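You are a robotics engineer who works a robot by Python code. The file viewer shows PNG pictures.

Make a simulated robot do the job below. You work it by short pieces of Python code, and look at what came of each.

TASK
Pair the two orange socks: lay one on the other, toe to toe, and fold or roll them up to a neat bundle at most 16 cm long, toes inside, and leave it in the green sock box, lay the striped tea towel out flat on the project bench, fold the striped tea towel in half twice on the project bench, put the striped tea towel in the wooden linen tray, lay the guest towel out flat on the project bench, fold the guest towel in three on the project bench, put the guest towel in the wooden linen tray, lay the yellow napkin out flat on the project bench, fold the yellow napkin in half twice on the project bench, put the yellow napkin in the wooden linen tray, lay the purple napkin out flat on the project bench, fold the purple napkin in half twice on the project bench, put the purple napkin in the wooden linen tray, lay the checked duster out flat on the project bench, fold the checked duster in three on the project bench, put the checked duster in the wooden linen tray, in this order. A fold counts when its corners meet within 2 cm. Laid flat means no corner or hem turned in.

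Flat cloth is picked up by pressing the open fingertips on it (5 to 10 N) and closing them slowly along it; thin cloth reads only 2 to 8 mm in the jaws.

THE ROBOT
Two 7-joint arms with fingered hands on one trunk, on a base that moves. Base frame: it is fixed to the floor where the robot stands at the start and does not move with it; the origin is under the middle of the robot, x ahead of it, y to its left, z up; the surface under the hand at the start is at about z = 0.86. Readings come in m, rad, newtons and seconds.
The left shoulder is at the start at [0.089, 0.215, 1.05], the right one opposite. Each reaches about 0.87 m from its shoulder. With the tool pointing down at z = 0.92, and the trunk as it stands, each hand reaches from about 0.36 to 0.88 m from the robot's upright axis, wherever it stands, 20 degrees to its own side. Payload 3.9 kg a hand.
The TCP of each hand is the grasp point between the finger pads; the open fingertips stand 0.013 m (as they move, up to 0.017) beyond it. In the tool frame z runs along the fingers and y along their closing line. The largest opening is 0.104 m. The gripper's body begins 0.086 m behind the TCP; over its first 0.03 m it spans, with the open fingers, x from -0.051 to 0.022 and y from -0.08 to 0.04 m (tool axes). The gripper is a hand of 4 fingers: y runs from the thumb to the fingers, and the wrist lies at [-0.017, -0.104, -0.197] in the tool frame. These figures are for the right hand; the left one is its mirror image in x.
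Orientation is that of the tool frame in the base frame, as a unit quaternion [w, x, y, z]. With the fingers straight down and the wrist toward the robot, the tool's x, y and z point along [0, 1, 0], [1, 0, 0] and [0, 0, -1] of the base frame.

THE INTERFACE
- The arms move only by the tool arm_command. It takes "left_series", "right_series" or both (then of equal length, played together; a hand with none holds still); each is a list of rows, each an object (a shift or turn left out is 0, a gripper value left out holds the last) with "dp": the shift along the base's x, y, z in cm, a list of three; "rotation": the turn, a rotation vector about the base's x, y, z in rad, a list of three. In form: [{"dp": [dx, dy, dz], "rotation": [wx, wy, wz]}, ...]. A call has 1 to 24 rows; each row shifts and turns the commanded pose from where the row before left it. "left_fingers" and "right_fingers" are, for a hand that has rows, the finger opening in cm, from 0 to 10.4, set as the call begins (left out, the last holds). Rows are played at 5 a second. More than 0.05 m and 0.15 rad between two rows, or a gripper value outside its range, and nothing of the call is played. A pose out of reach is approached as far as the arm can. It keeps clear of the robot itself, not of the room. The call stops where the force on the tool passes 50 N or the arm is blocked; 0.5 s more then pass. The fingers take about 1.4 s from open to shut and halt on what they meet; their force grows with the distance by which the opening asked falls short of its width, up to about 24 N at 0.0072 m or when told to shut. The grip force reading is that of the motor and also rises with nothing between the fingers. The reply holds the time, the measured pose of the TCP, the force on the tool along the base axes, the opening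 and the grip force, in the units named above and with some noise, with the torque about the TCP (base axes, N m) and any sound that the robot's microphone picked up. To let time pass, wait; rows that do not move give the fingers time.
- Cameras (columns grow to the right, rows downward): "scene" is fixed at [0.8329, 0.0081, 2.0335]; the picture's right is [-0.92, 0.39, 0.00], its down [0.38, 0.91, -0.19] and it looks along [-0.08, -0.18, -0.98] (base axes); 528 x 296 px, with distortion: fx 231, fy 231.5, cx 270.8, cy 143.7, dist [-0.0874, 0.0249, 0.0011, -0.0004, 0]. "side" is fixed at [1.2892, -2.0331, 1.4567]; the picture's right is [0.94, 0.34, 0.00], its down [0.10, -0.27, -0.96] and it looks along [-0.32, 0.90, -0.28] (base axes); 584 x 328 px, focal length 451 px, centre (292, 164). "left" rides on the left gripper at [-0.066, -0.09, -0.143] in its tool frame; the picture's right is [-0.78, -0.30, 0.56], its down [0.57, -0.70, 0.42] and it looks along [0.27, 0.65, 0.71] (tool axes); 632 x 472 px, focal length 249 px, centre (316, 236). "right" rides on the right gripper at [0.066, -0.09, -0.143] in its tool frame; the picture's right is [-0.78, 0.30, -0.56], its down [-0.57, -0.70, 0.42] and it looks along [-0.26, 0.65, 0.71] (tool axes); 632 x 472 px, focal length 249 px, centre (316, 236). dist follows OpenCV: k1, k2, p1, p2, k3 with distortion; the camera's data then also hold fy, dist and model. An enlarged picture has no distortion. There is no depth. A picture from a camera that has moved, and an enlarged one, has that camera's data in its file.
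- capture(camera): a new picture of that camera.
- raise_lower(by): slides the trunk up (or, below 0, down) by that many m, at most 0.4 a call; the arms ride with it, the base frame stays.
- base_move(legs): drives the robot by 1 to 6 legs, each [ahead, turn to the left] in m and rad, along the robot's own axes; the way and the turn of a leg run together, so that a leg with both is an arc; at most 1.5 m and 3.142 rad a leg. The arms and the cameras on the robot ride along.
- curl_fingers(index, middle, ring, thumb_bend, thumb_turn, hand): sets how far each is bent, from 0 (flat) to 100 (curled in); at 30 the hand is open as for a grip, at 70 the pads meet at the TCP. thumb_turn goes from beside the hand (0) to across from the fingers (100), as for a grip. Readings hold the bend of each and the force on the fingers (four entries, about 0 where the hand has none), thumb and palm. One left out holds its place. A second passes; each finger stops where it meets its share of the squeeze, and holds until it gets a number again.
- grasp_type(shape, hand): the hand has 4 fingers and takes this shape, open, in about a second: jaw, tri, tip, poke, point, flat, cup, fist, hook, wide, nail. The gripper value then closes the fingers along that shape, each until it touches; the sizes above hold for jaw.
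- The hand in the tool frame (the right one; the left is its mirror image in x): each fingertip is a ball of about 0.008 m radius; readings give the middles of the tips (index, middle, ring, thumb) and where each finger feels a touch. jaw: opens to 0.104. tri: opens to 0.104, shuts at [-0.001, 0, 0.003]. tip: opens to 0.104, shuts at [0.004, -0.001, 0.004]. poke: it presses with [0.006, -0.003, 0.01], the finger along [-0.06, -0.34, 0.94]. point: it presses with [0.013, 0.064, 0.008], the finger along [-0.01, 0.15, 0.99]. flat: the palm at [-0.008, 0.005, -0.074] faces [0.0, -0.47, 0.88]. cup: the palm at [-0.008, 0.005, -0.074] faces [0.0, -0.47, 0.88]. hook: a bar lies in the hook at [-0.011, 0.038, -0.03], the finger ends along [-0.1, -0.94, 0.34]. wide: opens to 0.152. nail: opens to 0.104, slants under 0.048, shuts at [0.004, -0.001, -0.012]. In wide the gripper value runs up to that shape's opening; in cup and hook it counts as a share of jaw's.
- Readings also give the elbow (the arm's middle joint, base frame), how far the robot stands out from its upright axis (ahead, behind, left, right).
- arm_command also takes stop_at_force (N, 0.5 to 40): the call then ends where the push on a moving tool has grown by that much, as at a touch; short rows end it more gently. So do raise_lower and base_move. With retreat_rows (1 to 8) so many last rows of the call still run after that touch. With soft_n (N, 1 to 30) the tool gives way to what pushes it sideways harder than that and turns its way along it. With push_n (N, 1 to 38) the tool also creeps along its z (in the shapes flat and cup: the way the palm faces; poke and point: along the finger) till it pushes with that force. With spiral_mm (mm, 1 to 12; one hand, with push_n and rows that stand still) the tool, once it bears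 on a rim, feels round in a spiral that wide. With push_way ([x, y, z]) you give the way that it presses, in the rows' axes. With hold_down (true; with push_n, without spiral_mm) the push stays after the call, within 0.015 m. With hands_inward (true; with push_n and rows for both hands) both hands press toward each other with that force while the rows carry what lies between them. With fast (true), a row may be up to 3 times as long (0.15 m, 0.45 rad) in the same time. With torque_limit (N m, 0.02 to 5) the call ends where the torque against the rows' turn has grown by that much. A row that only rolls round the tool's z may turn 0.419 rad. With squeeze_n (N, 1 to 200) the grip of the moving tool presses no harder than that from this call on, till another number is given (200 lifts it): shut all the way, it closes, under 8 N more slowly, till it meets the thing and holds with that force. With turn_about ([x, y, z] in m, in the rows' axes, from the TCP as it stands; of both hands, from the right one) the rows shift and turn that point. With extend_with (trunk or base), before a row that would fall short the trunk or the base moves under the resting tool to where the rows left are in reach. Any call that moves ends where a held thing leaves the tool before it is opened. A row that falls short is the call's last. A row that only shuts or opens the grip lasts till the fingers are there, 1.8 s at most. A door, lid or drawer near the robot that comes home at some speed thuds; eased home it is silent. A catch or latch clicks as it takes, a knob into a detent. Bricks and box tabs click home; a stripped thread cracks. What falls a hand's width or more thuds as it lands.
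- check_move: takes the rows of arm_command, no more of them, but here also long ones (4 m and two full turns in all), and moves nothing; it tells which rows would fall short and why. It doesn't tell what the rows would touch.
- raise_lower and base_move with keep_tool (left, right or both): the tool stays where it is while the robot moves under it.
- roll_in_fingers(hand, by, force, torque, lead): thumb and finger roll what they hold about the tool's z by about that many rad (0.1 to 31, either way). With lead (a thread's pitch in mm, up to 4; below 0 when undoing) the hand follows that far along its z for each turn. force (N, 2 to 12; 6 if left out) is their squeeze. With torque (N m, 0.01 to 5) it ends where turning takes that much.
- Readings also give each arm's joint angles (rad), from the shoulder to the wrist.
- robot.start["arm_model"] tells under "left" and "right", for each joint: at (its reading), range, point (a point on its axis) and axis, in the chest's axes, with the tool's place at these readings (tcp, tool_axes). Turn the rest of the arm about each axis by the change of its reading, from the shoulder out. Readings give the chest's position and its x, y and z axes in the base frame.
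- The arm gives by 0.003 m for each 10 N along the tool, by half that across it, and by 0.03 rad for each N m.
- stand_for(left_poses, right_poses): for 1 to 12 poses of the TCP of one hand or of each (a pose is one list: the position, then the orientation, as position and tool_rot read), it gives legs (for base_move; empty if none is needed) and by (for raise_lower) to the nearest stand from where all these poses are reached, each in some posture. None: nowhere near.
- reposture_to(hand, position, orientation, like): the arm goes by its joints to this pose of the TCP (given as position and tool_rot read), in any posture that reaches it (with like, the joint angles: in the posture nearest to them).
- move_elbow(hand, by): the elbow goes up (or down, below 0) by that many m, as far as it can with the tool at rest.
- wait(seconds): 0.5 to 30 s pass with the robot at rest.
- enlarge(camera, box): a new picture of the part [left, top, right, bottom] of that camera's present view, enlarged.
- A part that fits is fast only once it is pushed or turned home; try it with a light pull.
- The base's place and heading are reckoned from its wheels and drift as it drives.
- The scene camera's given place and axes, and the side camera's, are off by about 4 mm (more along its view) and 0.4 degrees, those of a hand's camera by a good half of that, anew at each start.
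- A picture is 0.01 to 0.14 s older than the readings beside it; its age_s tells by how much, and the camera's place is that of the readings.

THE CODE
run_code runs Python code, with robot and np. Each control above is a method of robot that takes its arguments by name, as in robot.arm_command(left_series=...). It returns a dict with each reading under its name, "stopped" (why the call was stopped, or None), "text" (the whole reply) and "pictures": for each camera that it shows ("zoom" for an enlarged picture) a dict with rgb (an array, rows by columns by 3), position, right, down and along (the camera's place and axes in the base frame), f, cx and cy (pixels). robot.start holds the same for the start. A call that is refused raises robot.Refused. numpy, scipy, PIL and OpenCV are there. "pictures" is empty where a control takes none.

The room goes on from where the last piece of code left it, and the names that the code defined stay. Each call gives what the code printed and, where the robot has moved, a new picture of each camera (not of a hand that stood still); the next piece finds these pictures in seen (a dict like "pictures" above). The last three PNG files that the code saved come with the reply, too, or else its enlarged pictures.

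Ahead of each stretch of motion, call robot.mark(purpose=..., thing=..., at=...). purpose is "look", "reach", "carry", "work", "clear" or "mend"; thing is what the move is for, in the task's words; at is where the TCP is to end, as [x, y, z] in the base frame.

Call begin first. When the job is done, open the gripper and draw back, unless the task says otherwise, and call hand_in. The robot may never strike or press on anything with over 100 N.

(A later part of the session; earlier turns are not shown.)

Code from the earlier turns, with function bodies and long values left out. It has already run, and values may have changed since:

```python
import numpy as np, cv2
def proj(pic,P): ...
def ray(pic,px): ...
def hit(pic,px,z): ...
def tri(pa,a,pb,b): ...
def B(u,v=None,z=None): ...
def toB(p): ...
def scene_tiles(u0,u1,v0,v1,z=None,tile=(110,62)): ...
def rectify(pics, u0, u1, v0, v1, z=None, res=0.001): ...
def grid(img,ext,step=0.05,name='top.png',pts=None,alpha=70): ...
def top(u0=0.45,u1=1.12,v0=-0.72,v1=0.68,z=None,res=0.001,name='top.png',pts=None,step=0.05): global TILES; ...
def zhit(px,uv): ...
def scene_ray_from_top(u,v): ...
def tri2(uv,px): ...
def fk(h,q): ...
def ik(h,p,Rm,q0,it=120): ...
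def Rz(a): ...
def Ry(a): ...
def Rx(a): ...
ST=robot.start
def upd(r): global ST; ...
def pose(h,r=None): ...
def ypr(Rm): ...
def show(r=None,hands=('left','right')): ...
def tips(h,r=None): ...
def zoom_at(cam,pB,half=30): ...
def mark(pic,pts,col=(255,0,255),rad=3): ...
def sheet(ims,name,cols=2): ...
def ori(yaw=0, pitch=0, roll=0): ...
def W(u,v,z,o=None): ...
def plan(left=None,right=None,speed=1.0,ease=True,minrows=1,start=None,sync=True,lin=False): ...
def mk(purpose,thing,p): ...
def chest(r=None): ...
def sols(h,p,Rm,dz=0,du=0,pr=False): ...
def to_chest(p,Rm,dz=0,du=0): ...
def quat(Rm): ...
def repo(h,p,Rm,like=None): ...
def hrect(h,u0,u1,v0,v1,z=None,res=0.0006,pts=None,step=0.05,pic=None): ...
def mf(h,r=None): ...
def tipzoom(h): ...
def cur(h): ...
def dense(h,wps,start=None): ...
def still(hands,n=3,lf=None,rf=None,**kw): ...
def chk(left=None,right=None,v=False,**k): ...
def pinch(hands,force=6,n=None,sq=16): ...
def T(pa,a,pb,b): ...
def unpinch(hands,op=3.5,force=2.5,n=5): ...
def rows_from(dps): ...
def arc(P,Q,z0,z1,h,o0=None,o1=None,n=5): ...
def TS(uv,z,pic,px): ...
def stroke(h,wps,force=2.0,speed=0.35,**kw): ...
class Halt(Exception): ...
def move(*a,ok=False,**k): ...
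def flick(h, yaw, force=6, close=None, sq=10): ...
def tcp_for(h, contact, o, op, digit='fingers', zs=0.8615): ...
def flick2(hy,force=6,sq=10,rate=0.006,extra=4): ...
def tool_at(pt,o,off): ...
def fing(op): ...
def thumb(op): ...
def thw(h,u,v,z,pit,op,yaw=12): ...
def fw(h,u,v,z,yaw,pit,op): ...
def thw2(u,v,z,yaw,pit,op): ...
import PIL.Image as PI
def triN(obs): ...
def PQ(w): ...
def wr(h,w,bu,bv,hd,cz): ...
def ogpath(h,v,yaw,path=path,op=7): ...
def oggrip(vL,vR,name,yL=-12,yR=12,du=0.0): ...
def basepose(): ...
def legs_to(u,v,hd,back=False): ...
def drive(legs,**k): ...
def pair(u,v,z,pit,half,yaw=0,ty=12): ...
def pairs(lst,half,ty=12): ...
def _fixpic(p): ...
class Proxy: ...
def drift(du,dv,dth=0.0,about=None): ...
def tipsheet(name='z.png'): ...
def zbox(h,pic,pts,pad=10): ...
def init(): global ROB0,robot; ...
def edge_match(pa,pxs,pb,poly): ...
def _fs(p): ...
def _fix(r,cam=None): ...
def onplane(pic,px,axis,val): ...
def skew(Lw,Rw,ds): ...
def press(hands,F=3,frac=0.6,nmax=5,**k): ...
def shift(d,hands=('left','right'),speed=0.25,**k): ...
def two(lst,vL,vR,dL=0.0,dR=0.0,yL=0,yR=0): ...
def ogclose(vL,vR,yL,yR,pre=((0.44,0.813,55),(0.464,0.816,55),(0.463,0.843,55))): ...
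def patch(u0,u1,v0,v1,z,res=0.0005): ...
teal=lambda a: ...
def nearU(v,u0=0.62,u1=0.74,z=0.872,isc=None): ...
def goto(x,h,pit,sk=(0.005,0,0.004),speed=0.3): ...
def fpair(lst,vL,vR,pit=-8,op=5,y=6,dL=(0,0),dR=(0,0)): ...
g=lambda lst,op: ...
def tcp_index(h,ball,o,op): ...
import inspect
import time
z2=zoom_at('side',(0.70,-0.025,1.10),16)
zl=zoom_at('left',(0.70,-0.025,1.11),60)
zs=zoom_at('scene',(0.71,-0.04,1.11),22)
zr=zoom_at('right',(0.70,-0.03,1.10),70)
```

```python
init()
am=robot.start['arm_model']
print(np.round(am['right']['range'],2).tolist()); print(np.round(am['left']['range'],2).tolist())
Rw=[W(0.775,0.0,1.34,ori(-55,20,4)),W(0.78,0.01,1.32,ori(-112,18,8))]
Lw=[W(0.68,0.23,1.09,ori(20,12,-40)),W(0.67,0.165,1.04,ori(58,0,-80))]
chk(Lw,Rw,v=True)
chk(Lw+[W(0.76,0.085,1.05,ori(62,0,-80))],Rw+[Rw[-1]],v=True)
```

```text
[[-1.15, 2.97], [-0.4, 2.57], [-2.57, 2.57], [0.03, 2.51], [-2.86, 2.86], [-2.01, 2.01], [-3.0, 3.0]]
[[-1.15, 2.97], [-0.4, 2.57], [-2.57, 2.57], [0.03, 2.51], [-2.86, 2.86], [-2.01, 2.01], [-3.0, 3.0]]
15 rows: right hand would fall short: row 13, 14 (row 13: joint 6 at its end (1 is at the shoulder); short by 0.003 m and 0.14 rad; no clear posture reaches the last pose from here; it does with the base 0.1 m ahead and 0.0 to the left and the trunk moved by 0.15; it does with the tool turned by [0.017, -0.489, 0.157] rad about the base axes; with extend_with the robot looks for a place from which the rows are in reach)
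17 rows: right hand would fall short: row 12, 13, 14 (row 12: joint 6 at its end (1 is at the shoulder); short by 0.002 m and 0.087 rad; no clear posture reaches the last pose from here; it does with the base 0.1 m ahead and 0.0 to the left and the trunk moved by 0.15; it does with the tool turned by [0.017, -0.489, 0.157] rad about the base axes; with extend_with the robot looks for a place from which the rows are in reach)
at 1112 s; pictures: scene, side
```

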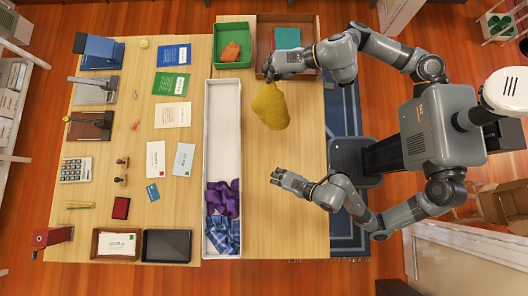

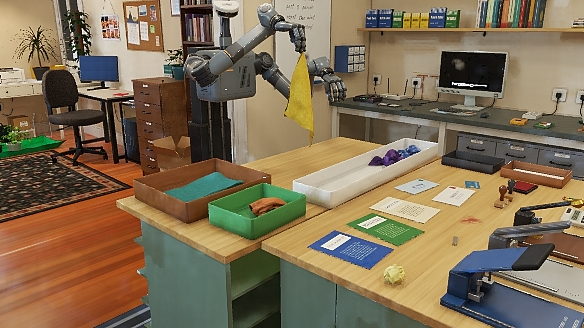

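```python
init()
Rw=[W(0.76,-0.02,1.34,ori(-52,20,9)),W(0.755,-0.035,1.315,ori(-105,14,18))]
Lw=[W(0.67,0.21,1.09,ori(18,12,-40)),W(0.645,0.125,1.04,ori(55,0,-80))]
a=chk(Lw,Rw)
b=chk(Lw+[W(0.74,0.04,1.05,ori(60,0,-80))],Rw+[Rw[-1]])
if a and b:
    mk('reach','yellow napkin',(0.645,0.125,1.04))
    r=move(Lw,Rw,speed=0.6,lf=4.0)
    show(); print(np.round(ST['right_joint angles'],2),np.round(ST['left_joint angles'],2))
```

```text
OFF left [-0.0016 -0.0015  0.005 ] 
OFF right [-0.0022  0.0001  0.006 ] 
t 1117.4 stopped None
 left  p [0.6434 0.1235 1.045 ] ypr [ 54.6  -0.2 -80. ] F [-0.6  0.1  1.2] open 0.0383 gf 0.1 ff [0.0, 0.1, 0.0, 0.0, 0.0, 0.0] elb [0.16 0.36 0.98]
 right p [ 0.7528 -0.0349  1.321 ] ypr [-104.7  -14.    18.1] F [-0.1 -0.1  0.5] open 0.0 gf 17.8 ff [0.1, 0.0, 0.0, 0.1, 0.0, 0.0] elb [ 0.42 -0.07  1.46]
[ 2.22  0.49 -2.02  1.11  1.74 -2.    2.57] [-0.08  0.13 -0.76  1.88 -1.18 -0.84  2.68]
at 1118 s; pictures: scene, right, left, side
```

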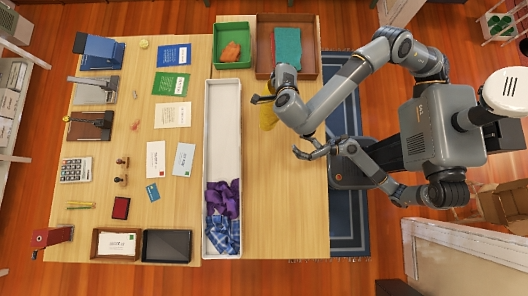

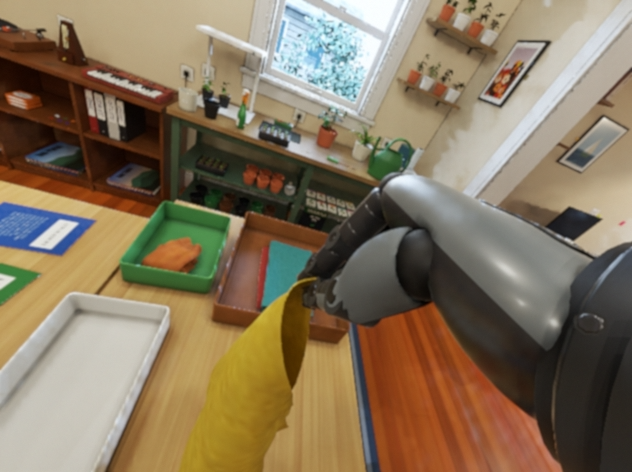

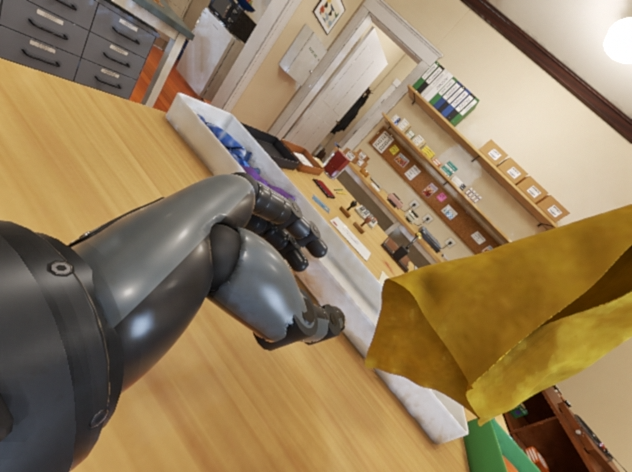

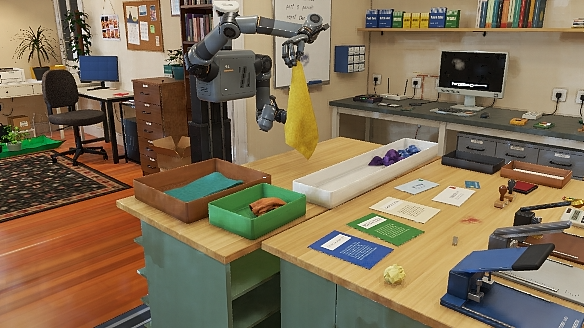

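```python
init()
time.sleep(3.2)
z2=zoom_at('side',(0.73,0.0,1.06),45)
zl=zoom_at('left',(0.73,0.01,1.05),130)
zr=zoom_at('right',(0.73,0.01,1.08),110)
zs=zoom_at('scene',(0.73,0.02,1.05),40)
sheet([PI.fromarray(x['rgb']) for x in (z2,zl,zs,zr)],'look.png')
```

```text
at 1122 s; pictures: look.png
```

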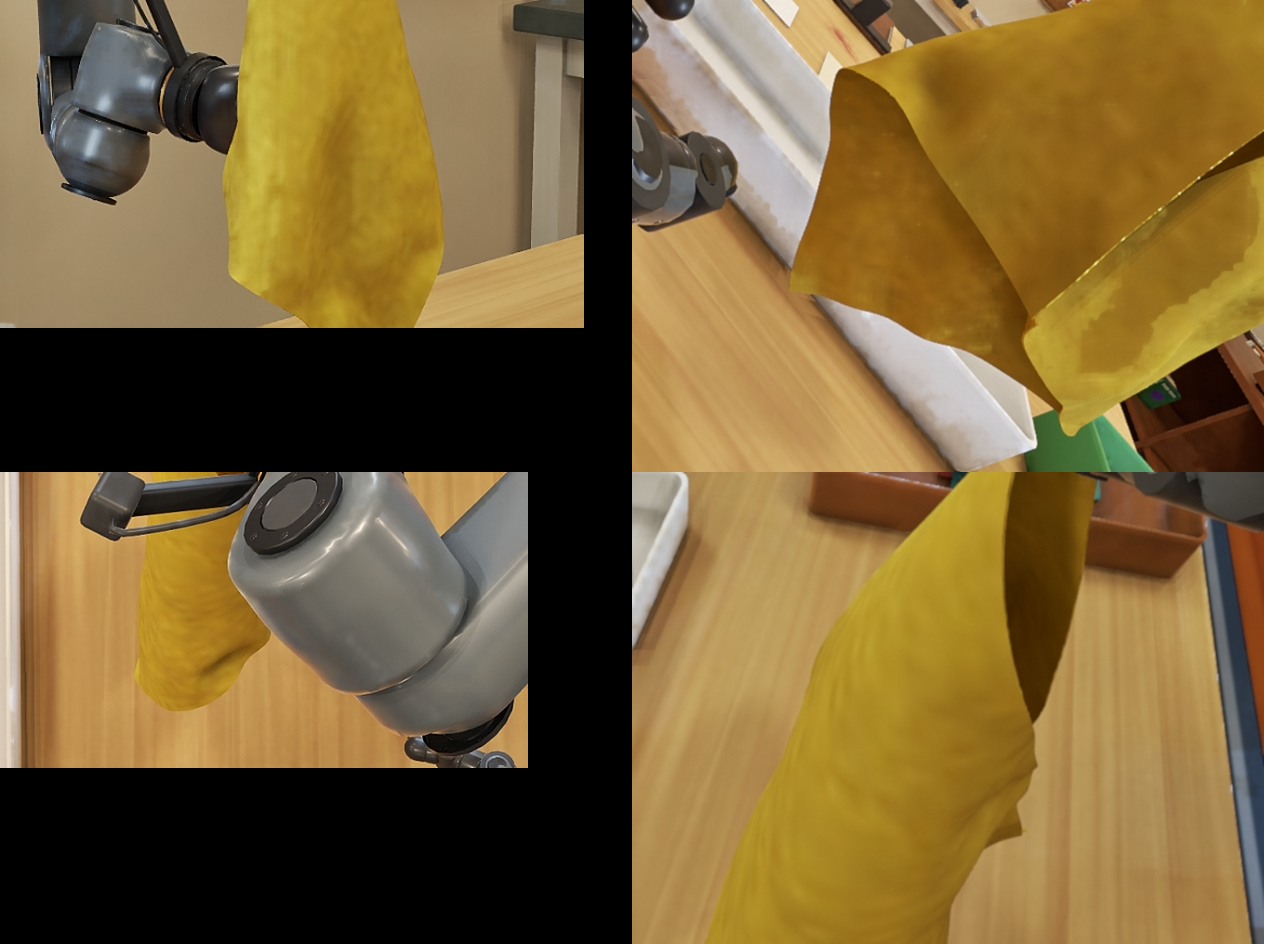

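```python
init()
time.sleep(2)
print(T(zl,(402,322),zr,(390,363)))
c=T(zl,(402,322),zr,(390,363))[0]
zl2=zoom_at('left',c,45)
zr2=zoom_at('right',c,40)
zl=zoom_at('left',c+np.array([0,0,0.02]),150)
z2=zoom_at('side',c,25)
sheet([PI.fromarray(x['rgb']) for x in (zl2,zr2,zl,z2)],'look.png')
```

```text
(array([ 0.697, -0.01 ,  1.064]), np.float64(0.0001))
at 1123 s; pictures: look.png
```

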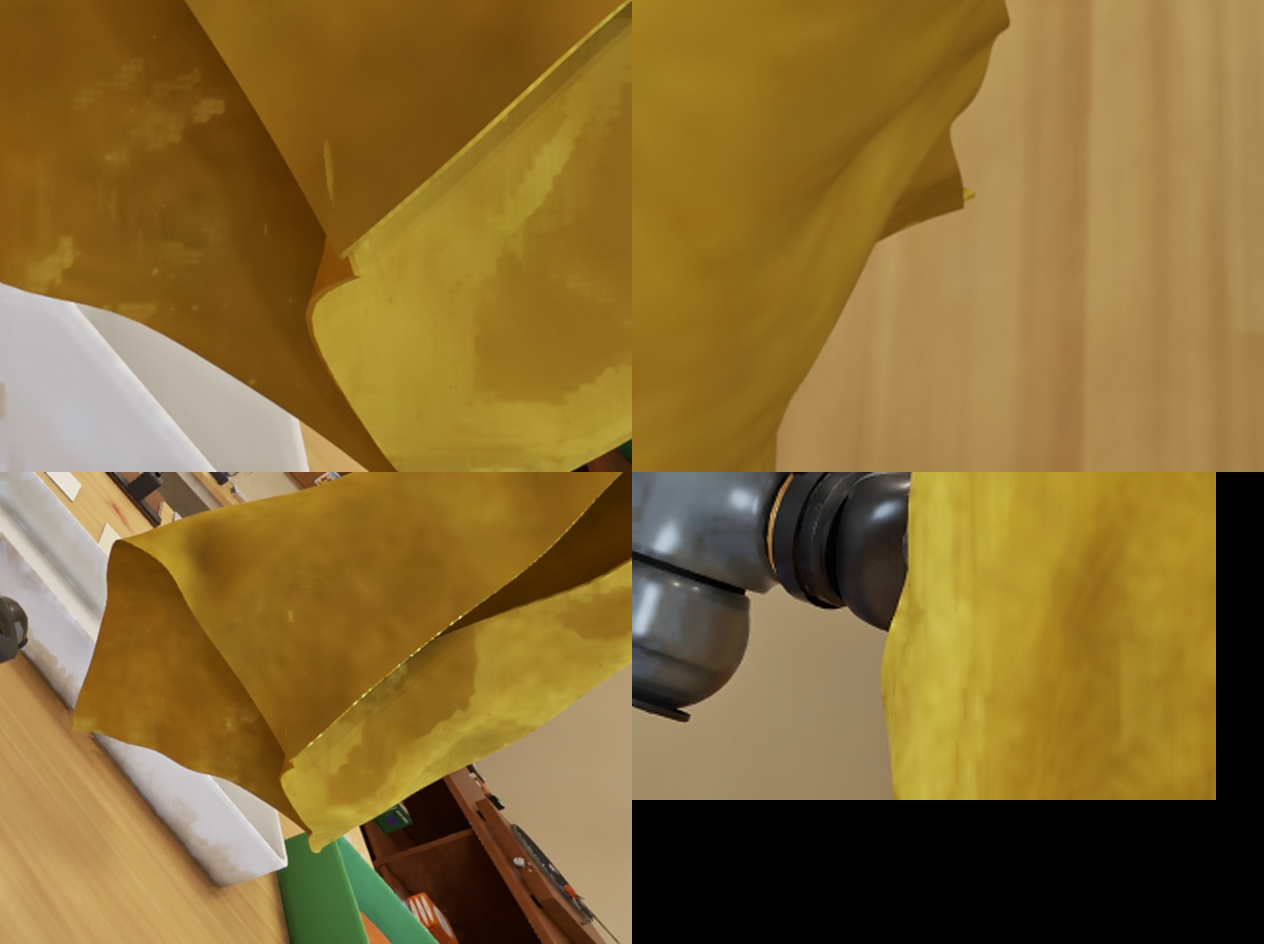

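```python
init()
cA,e=T(zl2,(343,258),zr2,(331,208)); print('A',cA,e); cB,e=T(zl2,(360,277),zr2,(343,195)); print('B',cB,e)
apex=pose('right')[0]; print(apex,np.linalg.norm(cA-apex))
print('low',edge_match(zr2,[(300,220),(270,230),(247,243)],zl2,[(343,258),(325,230),(260,120),(185,0)]))
print('up',edge_match(zr2,[(325,170),(318,130),(345,85),(376,20)],zl2,[(343,258),(480,128),(632,0)]))
# the scene camera sees the bulge
def ray_pts(pic,px,us): return np.array([onplane(pic,px,0,u) for u in us])
for px in [(250,215),(205,155),(175,100),(120,68)]:
    print(px,ray_pts(zl,px,[0.70,0.72,0.74,0.76,0.78,0.80]).tolist())
print(tips('left'))
```

```text
A [ 0.696 -0.013  1.065] 0.0025
B [ 0.694 -0.015  1.066] 0.0027
[ 0.75275338 -0.03492479  1.321     ] 0.263130466232458
low [[ 0.7   -0.013  1.064]
 [ 0.705 -0.011  1.063]
 [ 0.709 -0.009  1.063]]
up [[ 0.708 -0.008  1.106]
 [ 0.711 -0.012  1.106]
 [ 0.709 -0.014  1.107]
 [ 0.708 -0.018  1.109]]
(250, 215) [[0.7, 0.016, 1.071], [0.72, 0.006, 1.065], [0.74, -0.004, 1.059], [0.76, -0.014, 1.053], [0.78, -0.024, 1.047], [0.8, -0.035, 1.041]]
(205, 155) [[0.7, 0.044, 1.073], [0.72, 0.036, 1.068], [0.74, 0.028, 1.062], [0.76, 0.021, 1.056], [0.78, 0.013, 1.05], [0.8, 0.005, 1.045]]
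(175, 100) [[0.7, 0.067, 1.079], [0.72, 0.062, 1.074], [0.74, 0.056, 1.069], [0.76, 0.051, 1.063], [0.78, 0.045, 1.058], [0.8, 0.04, 1.053]]
(120, 68) [[0.7, 0.089, 1.071], [0.72, 0.086, 1.065], [0.74, 0.083, 1.059], [0.76, 0.079, 1.053], [0.78, 0.076, 1.047], [0.8, 0.073, 1.041]]
[[0.6642845  0.14309031 1.05321852]
 [0.66111645 0.14504872 1.03336158]
 [0.6551421  0.1494879  1.01426653]
 [0.62898982 0.09864327 1.04504806]]
at 1123 s; pictures: none, as the robot has not moved
```

```python
init()
zl=zoom_at('left',(0.72,-0.02,1.13),150)
zr=zoom_at('right',(0.73,-0.025,1.19),90)
pl=robot.capture(camera='left')['pictures']['left']
sheet([PI.fromarray(x['rgb']) for x in (zl,zr,pl)],'look.png')
```

```text
at 1123 s; pictures: look.png
```

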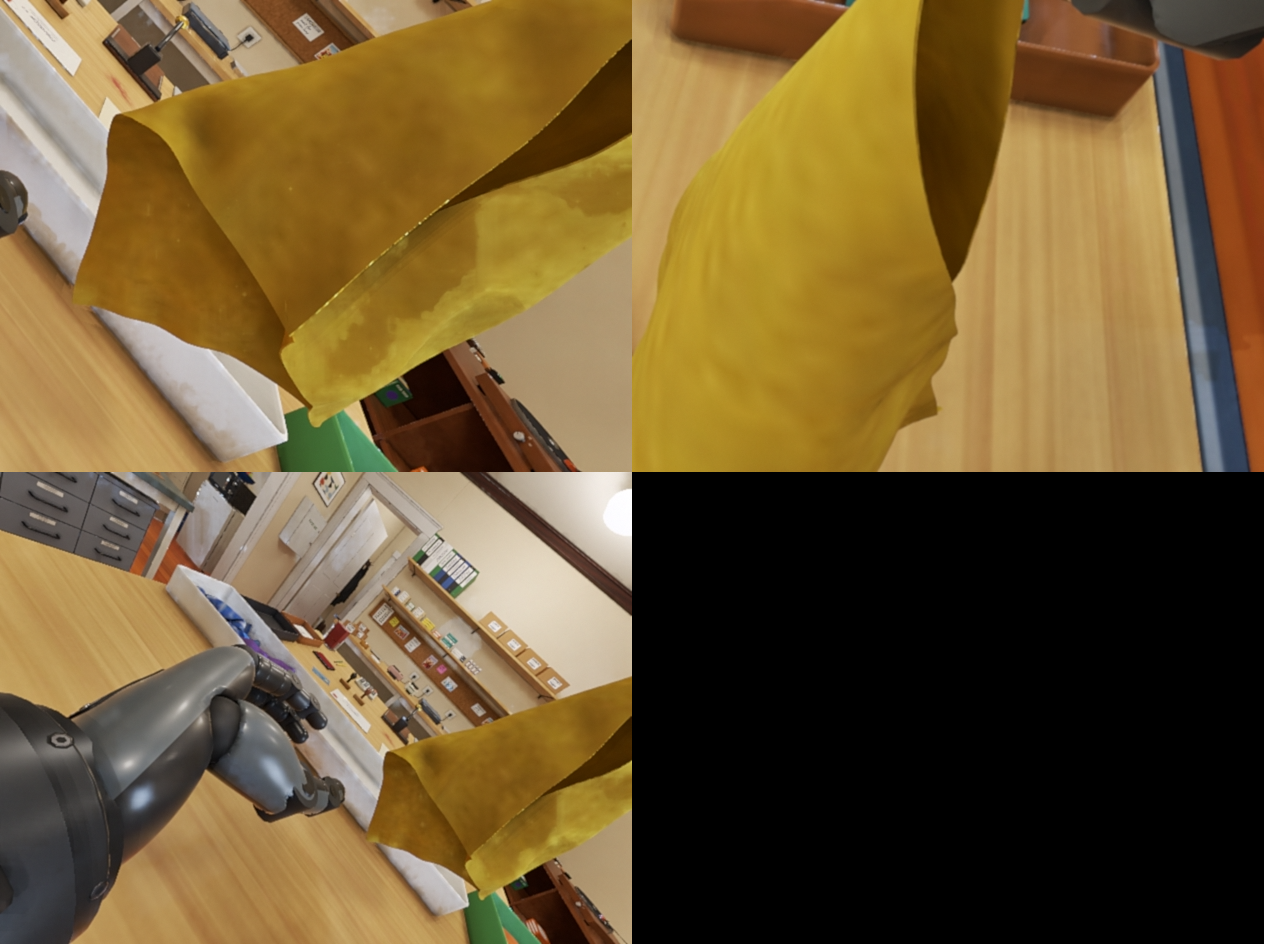

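```python
init()
pA=[(287,0),(284,70),(287,150),(300,220),(320,282),(325,332),(301,380),(306,412)]
pB=[(392,0),(385,60),(375,120),(360,190),(340,250),(320,284)]
print('A',edge_match(zl,[(630,42),(590,80),(555,118),(500,165),(445,205),(390,248),(340,290),(292,335)],zr,pA))
print('B',edge_match(zl,[(630,135),(590,155),(540,174),(495,188),(450,204)],zr,pB))
print(toB(zl['position']),toB(zr['position']))
```

```text
A [[ 0.733  0.004  1.212]
 [ 0.729  0.002  1.195]
 [ 0.725 -0.002  1.18 ]
 [ 0.72  -0.005  1.157]
 [ 0.717 -0.006  1.135]
 [ 0.709 -0.007  1.112]
 [ 0.702 -0.009  1.089]
 [ 0.696 -0.014  1.066]]
B [[ 0.726 -0.018  1.191]
 [ 0.725 -0.017  1.179]
 [ 0.723 -0.019  1.166]
 [ 0.722 -0.019  1.154]
 [ 0.72  -0.02   1.141]]
[0.48642041 0.12491686 1.1349    ] [0.80274424 0.08091982 1.4501    ]
at 1123 s; pictures: none, as the robot has not moved
```

```python
init()
for zz in (1.21,1.23,1.25,1.27):
    out=[]
    for poly in (pA,pB):
        P=np.array(poly,float); s=np.linspace(0,len(P)-1,100); Q=np.stack([np.interp(s,range(len(P)),P[:,i]) for i in (0,1)],1)
        ue=0.733+(zz-1.212)*0.19
        pts=[onplane(zr,q,2,zz) for q in Q]; best=min(pts,key=lambda p:abs(p[0]-ue)); out.append(best)
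    print(zz,out)
def tcp_thumb(ball,o,op): return np.array(ball)-o@np.array([0,-(op/200+0.008),0.001])
o=ori(72,0,-85); op=3.6
path=[(0.69,0.002,1.215),(0.722,-0.008,1.222),(0.752,-0.010,1.215),(0.745,-0.006,1.17),(0.735,-0.004,1.125),(0.722,-0.004,1.082)]
Lw=[W(*tcp_thumb(p,o,op),o) for p in path]
print([w[0].round(3).tolist() for w in Lw])
chk(Lw,None,v=True)
```

```text
1.21 [array([ 0.733, -0.004,  1.21 ]), array([ 0.733, -0.008,  1.21 ])]
1.23 [array([0.738, 0.008, 1.23 ]), array([ 0.736, -0.005,  1.23 ])]
1.25 [array([0.744, 0.013, 1.25 ]), array([ 0.74 , -0.003,  1.25 ])]
1.27 [array([0.75 , 0.019, 1.27 ]), array([ 0.744, -0.002,  1.27 ])]
[[0.697, 0.027, 1.215], [0.729, 0.017, 1.222], [0.759, 0.015, 1.215], [0.752, 0.019, 1.17], [0.742, 0.021, 1.125], [0.729, 0.021, 1.082]]
12 rows: left hand would fall short: row 12 (row 12: the arm would meet the robot's body; short by 0.007 m and 0.0 rad; the last pose is in reach with the trunk moved by -0.05 m; with extend_with the robot looks for a place from which the rows are in reach)
at 1123 s; pictures: scene, side
```

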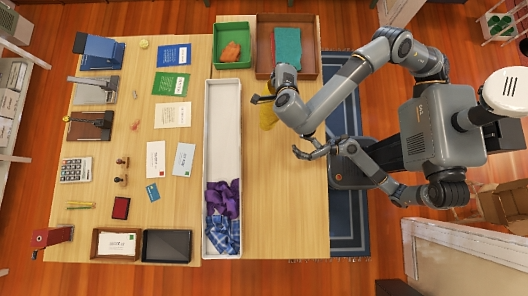

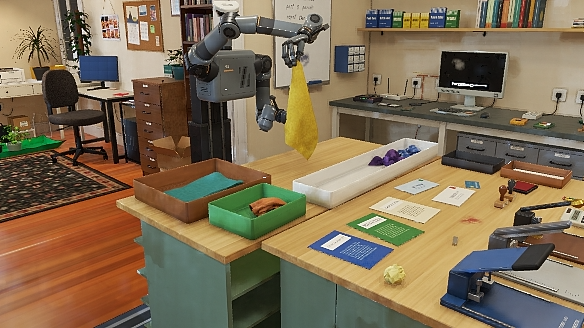

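```python
init()
o=ori(70,0,-85); op=3.6
Lw=[W(0.665,0.08,1.14,ori(63,0,-83)),W(*tcp_thumb((0.705,-0.002,1.21),o,op),o)]
if chk(Lw,None):
    mk('reach','yellow napkin',Lw[-1][0])
    r=move(Lw,None,speed=0.6,lf=op)
    show(hands=['left']); print(tips('left'))
time.sleep(1)
zl=zoom_at('left',(0.725,0.0,1.20),130)
zr=zoom_at('right',(0.725,-0.005,1.21),70)
sheet([PI.fromarray(x['rgb']) for x in (zl,zr)],'look.png')
```

```text
t 1125.0 stopped None
 left  p [0.7138 0.0235 1.2095] ypr [ 70.5   0.  -84.8] F [-1.3 -0.  -0.2] open 0.0353 gf 0.0 ff [0.0, 0.0, 0.0, 0.1, 0.0, 0.1] elb [0.37 0.28 1.06]
[[ 0.72716891  0.04633853  1.21737862]
 [ 0.72581432  0.0468129   1.1972257 ]
 [ 0.71992698  0.04899704  1.17791589]
 [ 0.70786339 -0.00231011  1.20893487]]
at 1126 s; pictures: scene, left, side, look.png
```

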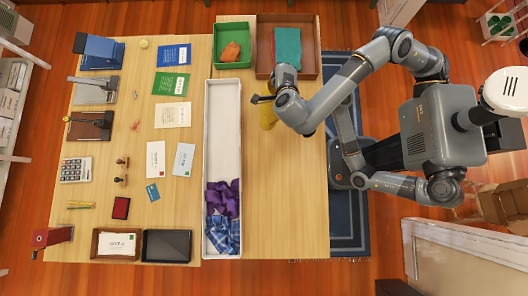

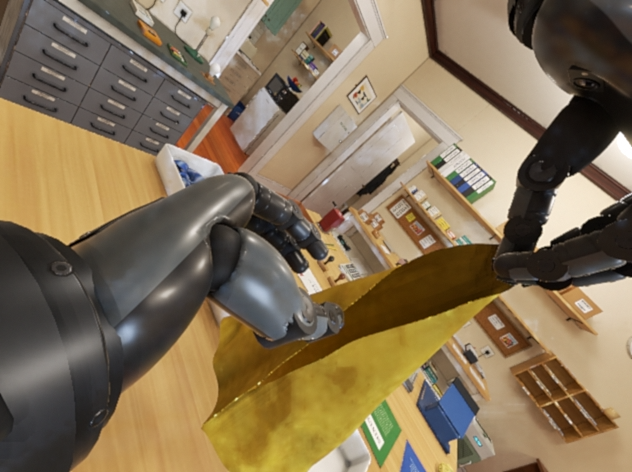

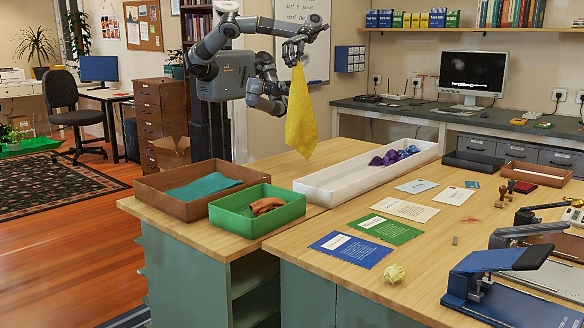

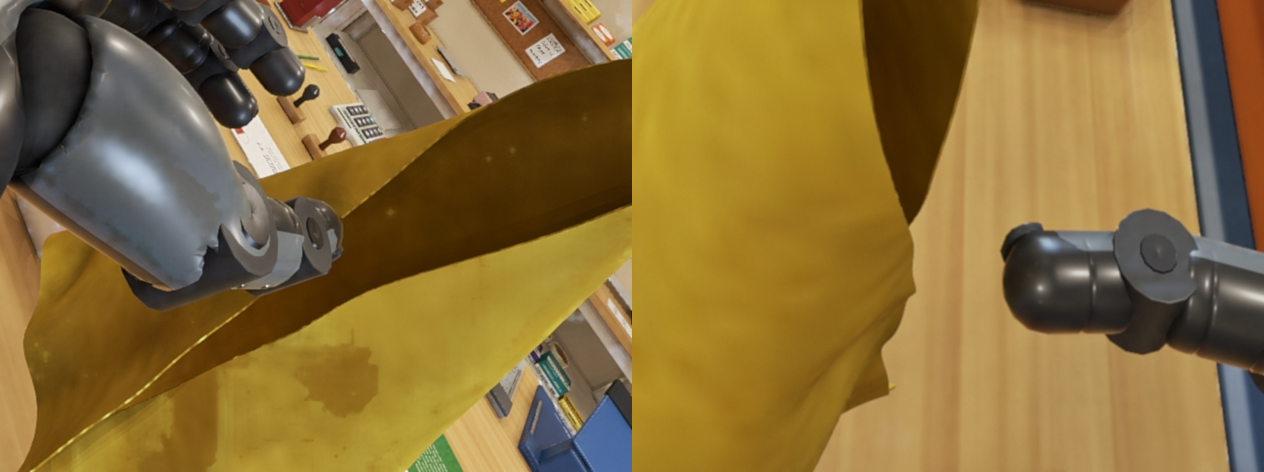

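```python
init()
pA=[(230,0),(235,70),(252,160),(275,225),(281,290),(250,350),(257,390)]
pB=[(347,0),(330,80),(305,160),(278,225)]
print('A',edge_match(zl,[(550,78),(510,92),(470,112),(420,155),(380,187),(345,215),(250,305),(130,400)],zr,pA))
print('B',edge_match(zl,[(632,205),(570,228),(500,250),(430,271),(360,295),(250,350)],zr,pB))
print(T(zl,(335,240),zr,(375,270)))
```

```text
A [[ 0.76   0.004  1.28 ]
 [ 0.754  0.007  1.268]
 [ 0.748  0.008  1.255]
 [ 0.741  0.005  1.236]
 [ 0.736  0.004  1.221]
 [ 0.732  0.002  1.208]
 [ 0.722 -0.006  1.17 ]
 [ 0.713 -0.01   1.119]]
B [[ 0.739 -0.029  1.273]
 [ 0.736 -0.03   1.259]
 [ 0.733 -0.028  1.242]
 [ 0.73  -0.024  1.223]
 [ 0.727 -0.019  1.202]
 [ 0.72  -0.02   1.165]]
(array([ 0.713, -0.002,  1.21 ]), np.float64(0.003))
at 1126 s; pictures: none, as the robot has not moved
```

```python
init()
o=ori(72,0,-85); op=3.6
path=[(0.724,-0.009,1.232),(0.753,-0.011,1.228),(0.748,-0.006,1.175)]
Lw=[W(*tcp_thumb(p,o,op),o) for p in path]+[W(*tcp_thumb((0.74,0.0,1.125),ori(68,0,-83),op),ori(68,0,-83))]
if chk(Lw,None):
    mk('reach','yellow napkin',Lw[-1][0])
    r=move(Lw,None,speed=0.25)
    show(hands=['left']); print(tips('left'))
time.sleep(2)
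zl=zoom_at('left',(0.725,0.0,1.11),130)
zr=zoom_at('right',(0.725,0.0,1.12),60)
sheet([PI.fromarray(x['rgb']) for x in (zl,zr)],'look.png')
```

```text
t 1129.6 stopped None
 left  p [0.7493 0.0253 1.1258] ypr [ 68.5   0.2 -83.1] F [-0.4  0.8 -0.6] open 0.0353 gf 0.0 ff [0.0, 0.0, 0.0, 0.0, 0.0, 0.1] elb [0.38 0.31 1.07]
[[ 7.63635902e-01  4.76401028e-02  1.13344696e+00]
 [ 7.61715689e-01  4.83249793e-02  1.11334612e+00]
 [ 7.55352516e-01  5.08713807e-02  1.09423262e+00]
 [ 7.42381335e-01 -2.28257633e-04  1.12522787e+00]]
at 1132 s; pictures: scene, left, side, look.png
```

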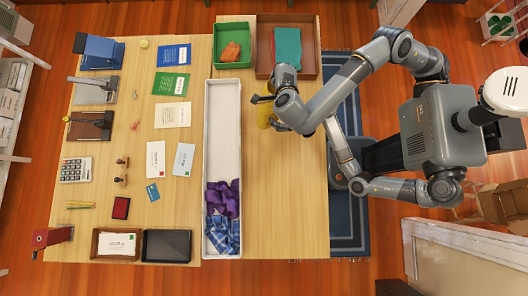

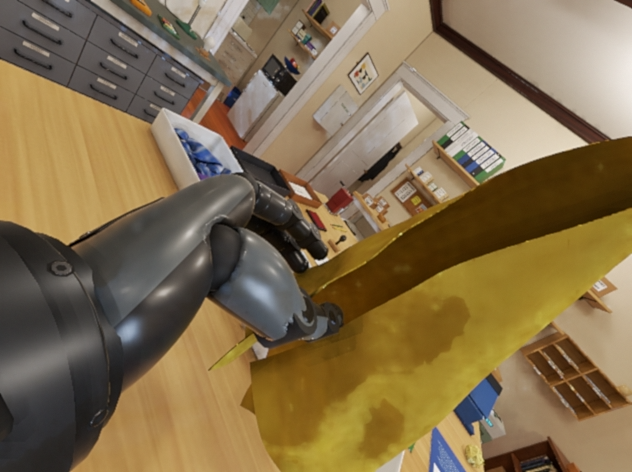

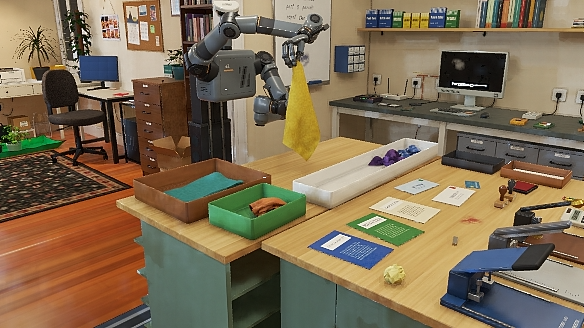

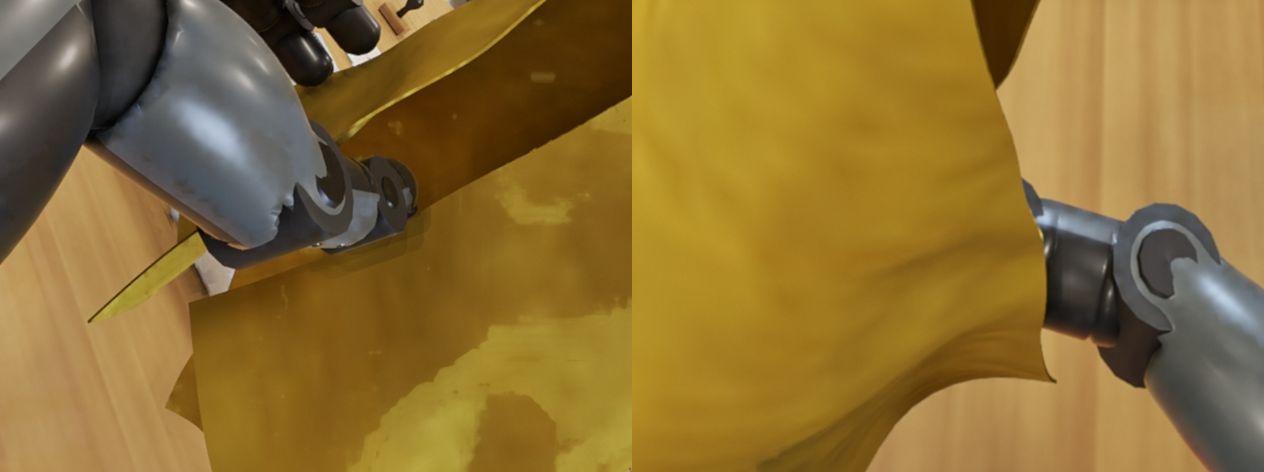

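```python
init()
cA,e=T(zl,(88,322),zr,(422,382)); print(cA,e)
print('up',edge_match(zl,[(140,275),(197,233),(340,142),(380,110)],zr,[(422,382),(410,350),(413,300),(410,235),(385,170),(365,95),(340,0)]))
print('low',edge_match(zr,[(385,377),(340,378),(300,390),(270,420)],zl,[(88,322),(150,295),(207,252),(260,200)]))
print('B',[onplane(zl,(190,303),2,zz) for zz in (1.06,1.065,1.07)])
```

```text
[0.687 0.011 1.071] 0.001
up [[0.692 0.013 1.086]
 [0.698 0.014 1.101]
 [0.71  0.013 1.139]
 [0.713 0.014 1.15 ]]
low [[0.695 0.011 1.069]
 [0.705 0.011 1.067]
 [0.712 0.012 1.059]
 [0.715 0.015 1.042]]
B [array([0.725, 0.005, 1.06 ]), array([0.721, 0.004, 1.065]), array([0.716, 0.004, 1.07 ])]
at 1132 s; pictures: none, as the robot has not moved
```

```python
init()
o=ori(64,0,-80)
Lw=[W(0.728,0.019,1.10,ori(66,0,-82)),W(0.712,0.017,1.085,o)]
if chk(Lw,None):
    mk('reach','yellow napkin',Lw[-1][0])
    r=move(Lw,None,speed=0.25)
    show(hands=['left']); print(tips('left'))
time.sleep(2)
zl=zoom_at('left',(0.705,0.012,1.085),90)
zr=zoom_at('right',(0.705,0.012,1.085),45)
sheet([PI.fromarray(x['rgb']) for x in (zl,zr)],'look.png')
```

```text
t 1133.3 stopped None
 left  p [0.7107 0.0174 1.0856] ypr [ 64.3   0.2 -80. ] F [ 1.1  0.6 -0.4] open 0.0353 gf 0.0 ff [0.0, 0.1, 0.0, 0.0, 0.0, 0.1] elb [0.36 0.33 1.05]
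[[ 0.7270459   0.0384478   1.0929542 ]
 [ 0.72422135  0.03972479  1.07298946]
 [ 0.71715451  0.04315656  1.0542656 ]
 [ 0.70197271 -0.00756148  1.08488133]]
at 1136 s; pictures: scene, left, side, look.png
```

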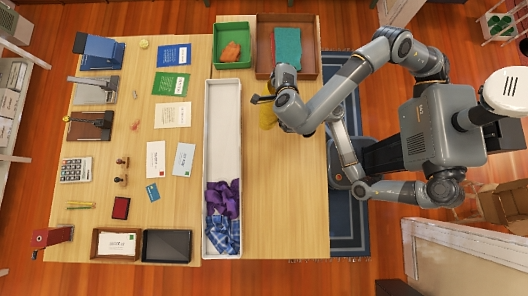

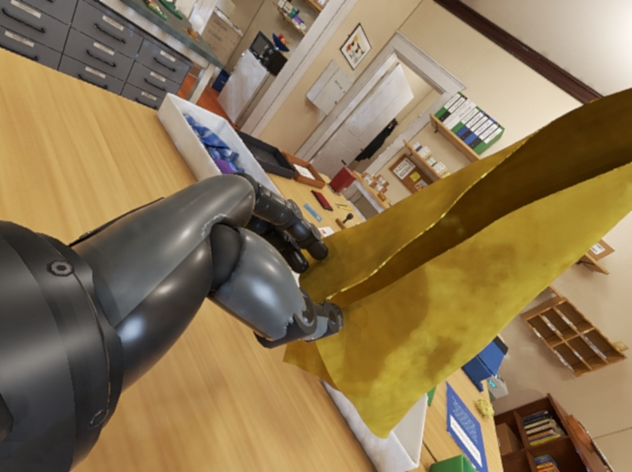

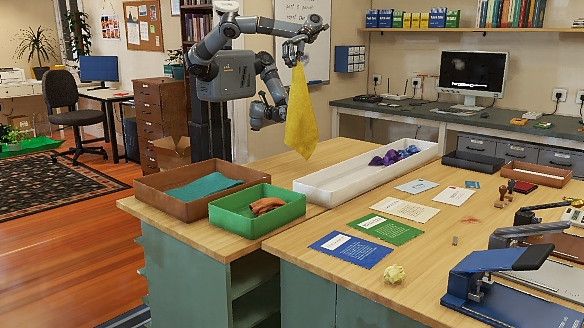

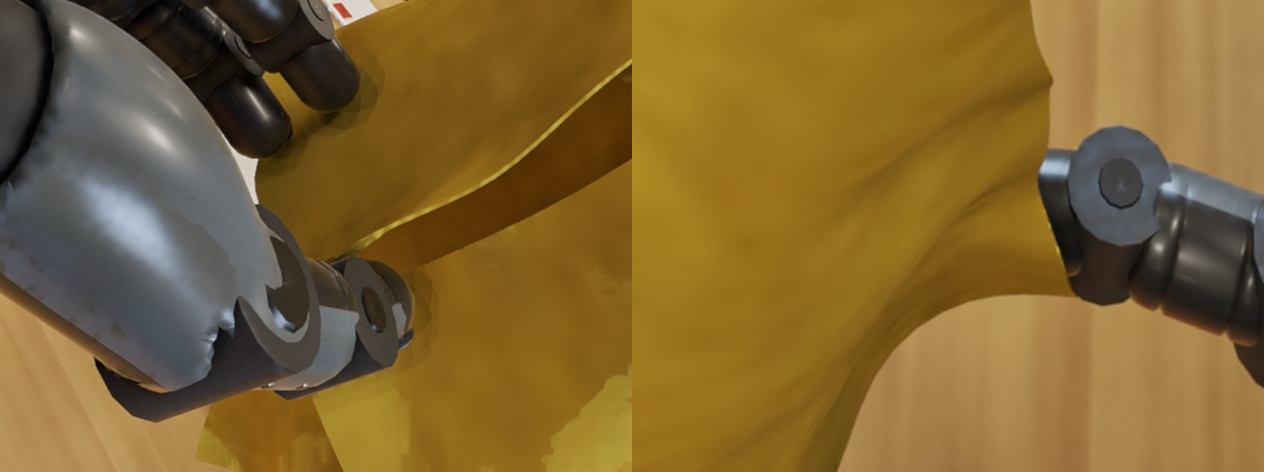

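```python
init()
print([onplane(zr,(440,295),2,zz) for zz in (1.068,1.072)])
print('up',edge_match(zl,[(335,262),(380,232),(440,205),(500,172),(560,122),(630,62)],zr,[(440,295),(425,250),(407,185),(417,140),(421,82),(405,40),(398,0)]))
print('low',[onplane(zr,p,2,zz) for p,zz in (((400,293),1.068),((340,297),1.065),((290,322),1.062),((250,365),1.06))])
```

```text
[array([0.679, 0.003, 1.068]), array([0.68 , 0.003, 1.072])]
up [[6.890e-01 5.000e-03 1.095e+00]
 [6.930e-01 5.000e-03 1.104e+00]
 [6.980e-01 3.000e-03 1.114e+00]
 [7.030e-01 1.000e-03 1.124e+00]
 [7.060e-01 2.000e-03 1.137e+00]
 [7.100e-01 3.000e-03 1.152e+00]]
low [array([0.686, 0.003, 1.068]), array([0.696, 0.003, 1.065]), array([0.704, 0.006, 1.062]), array([0.71 , 0.012, 1.06 ])]
at 1136 s; pictures: none, as the robot has not moved
```

```python
init()
o=ori(64,0,-80)
mk('reach','yellow napkin',(0.704,0.008,1.083))
r=move([W(0.704,0.008,1.083,o)],None,lf=0,squeeze_n=18,speed=0.05,minrows=4,hold=4)
show(hands=['left'])
zl=zoom_at('left',(0.70,0.008,1.083),90)
zr=zoom_at('right',(0.70,0.008,1.083),45)
sheet([PI.fromarray(x['rgb']) for x in (zl,zr)],'look.png')
print(np.linalg.norm(pose('left')[0]-pose('right')[0]))
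```

```text
t 1138.7 stopped None
 left  p [0.7047 0.0093 1.0847] ypr [ 64.3   0.2 -80. ] F [ 0.6 -0.5  0.2] open 0.0001 gf 18.0 ff [0.0, 0.1, 0.0, 0.0, 0.0, 0.1] elb [0.36 0.32 1.05]
0.24487208905875735
at 1139 s; pictures: scene, left, side, look.png
```

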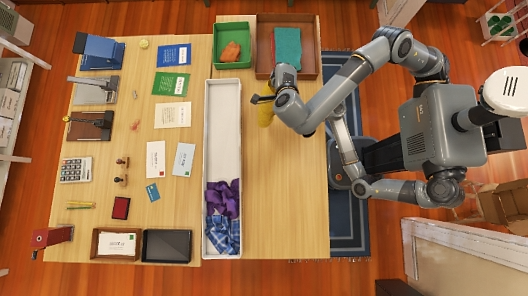

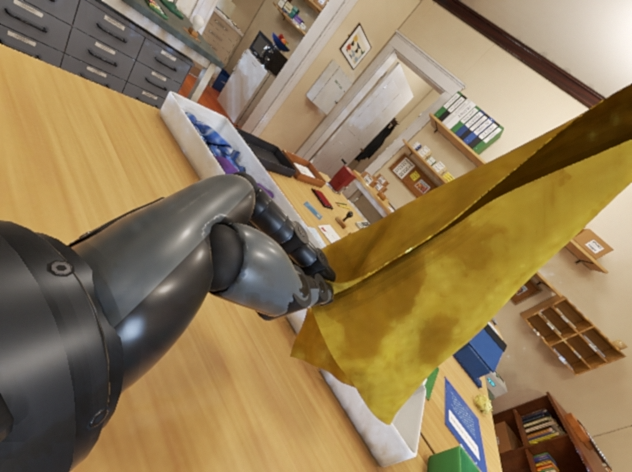

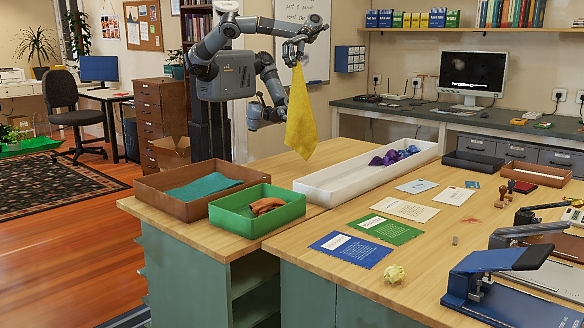

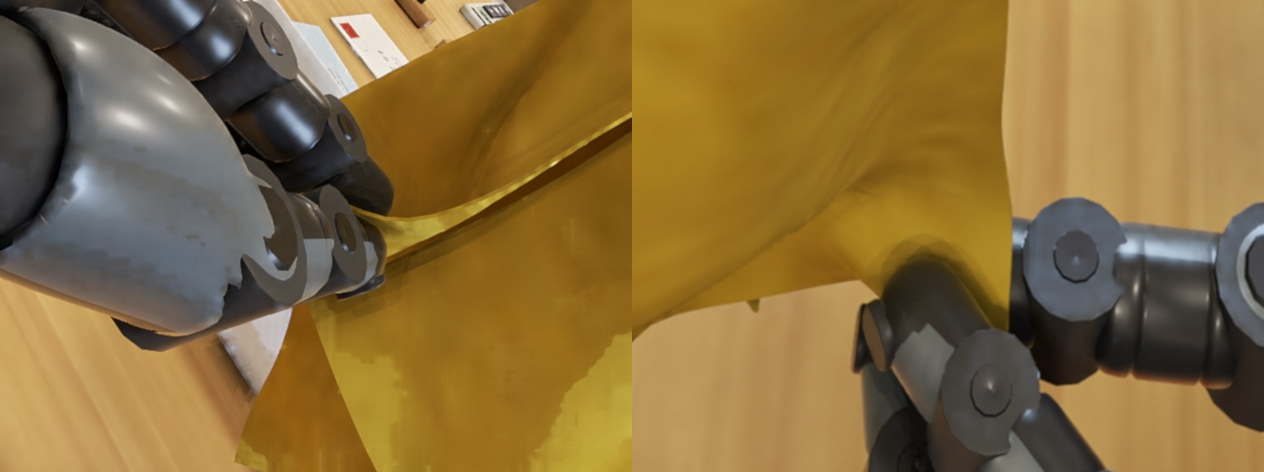

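```python
init()
Rw=[W(0.765,-0.025,1.31,ori(-65,18,10)),W(0.79,-0.005,1.265,ori(-25,20,3)),W(0.83,0.01,1.20,ori(4,20))]
Lw=[W(0.735,0.10,1.125,ori(42,6,-58)),W(0.785,0.20,1.165,ori(15,14,-25)),W(0.83,0.25,1.20,ori(-4,20))]
if chk(Lw,Rw):
    mk('work','yellow napkin',(0.83,0.25,1.20))
    r=move(Lw,Rw,speed=0.55)
    show(); print(np.round(ST['right_joint angles'],2),np.round(ST['left_joint angles'],2))
    time.sleep(2)
    z=zoom_at('side',(0.83,0.13,1.06),75)
    zs=zoom_at('scene',(0.83,0.13,1.06),50)
    sheet([PI.fromarray(x['rgb']) for x in (z,zs)],'look.png')
```

```text
t 1147.4 stopped None
 left  p [0.8286 0.2505 1.199 ] ypr [ -4.  -20.4   0. ] F [ 0.1  0.2 -0.4] open 0.0001 gf 18.1 ff [0.1, 0.1, 0.0, 0.1, 0.0, 0.0] elb [0.42 0.51 1.24]
 right p [0.8305 0.0108 1.199 ] ypr [  3.6 -19.9  -0. ] F [-0.2 -0.2 -0.7] open 0.0 gf 18.2 ff [0.0, 0.0, 0.0, 0.1, 0.1, 0.0] elb [ 0.4  -0.22  1.44]
[ 2.09  1.   -2.17  1.74  0.87 -0.61  1.66] [ 1.16  0.93 -0.94  1.72  0.64 -1.13  1.03]
at 1149 s; pictures: scene, right, left, side, look.png
```

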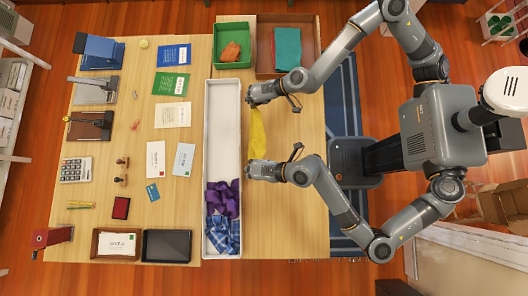

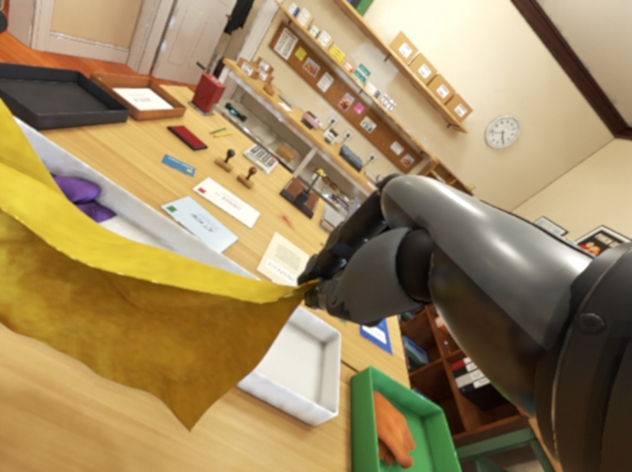

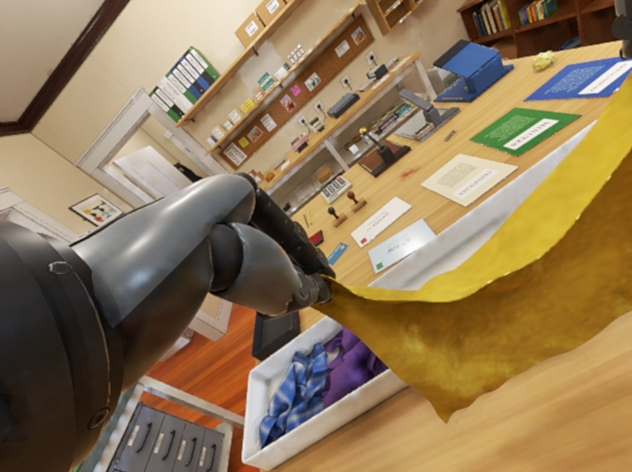

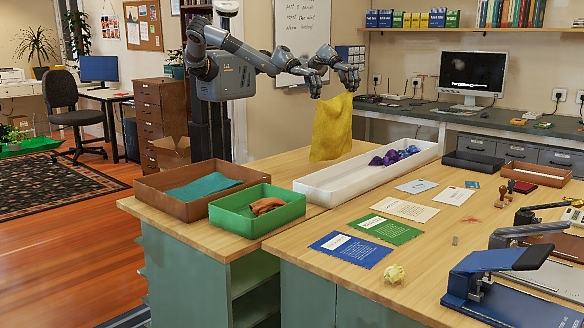

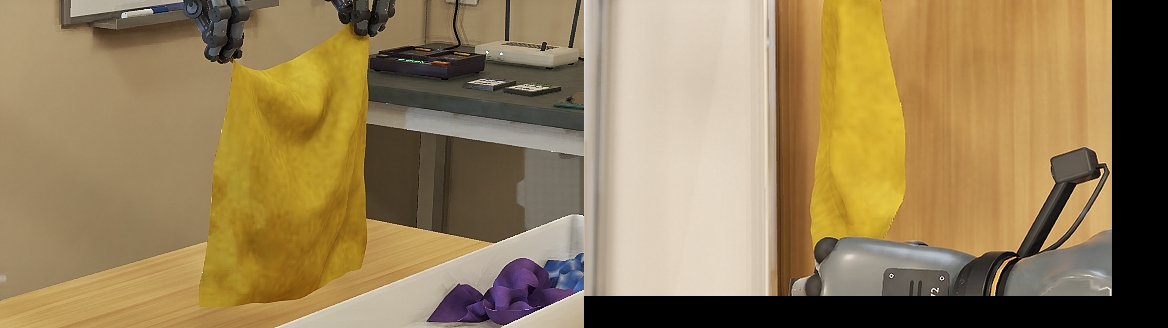

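```python
init()
time.sleep(2)
z=zoom_at('side',(0.83,0.13,1.06),75)
pr=robot.capture(camera='right')['pictures']['right']; pl=robot.capture(camera='left')['pictures']['left']
sheet([PI.fromarray(x['rgb']) for x in (pr,pl,z)],'look.png')
```

```text
at 1149 s; pictures: look.png
```

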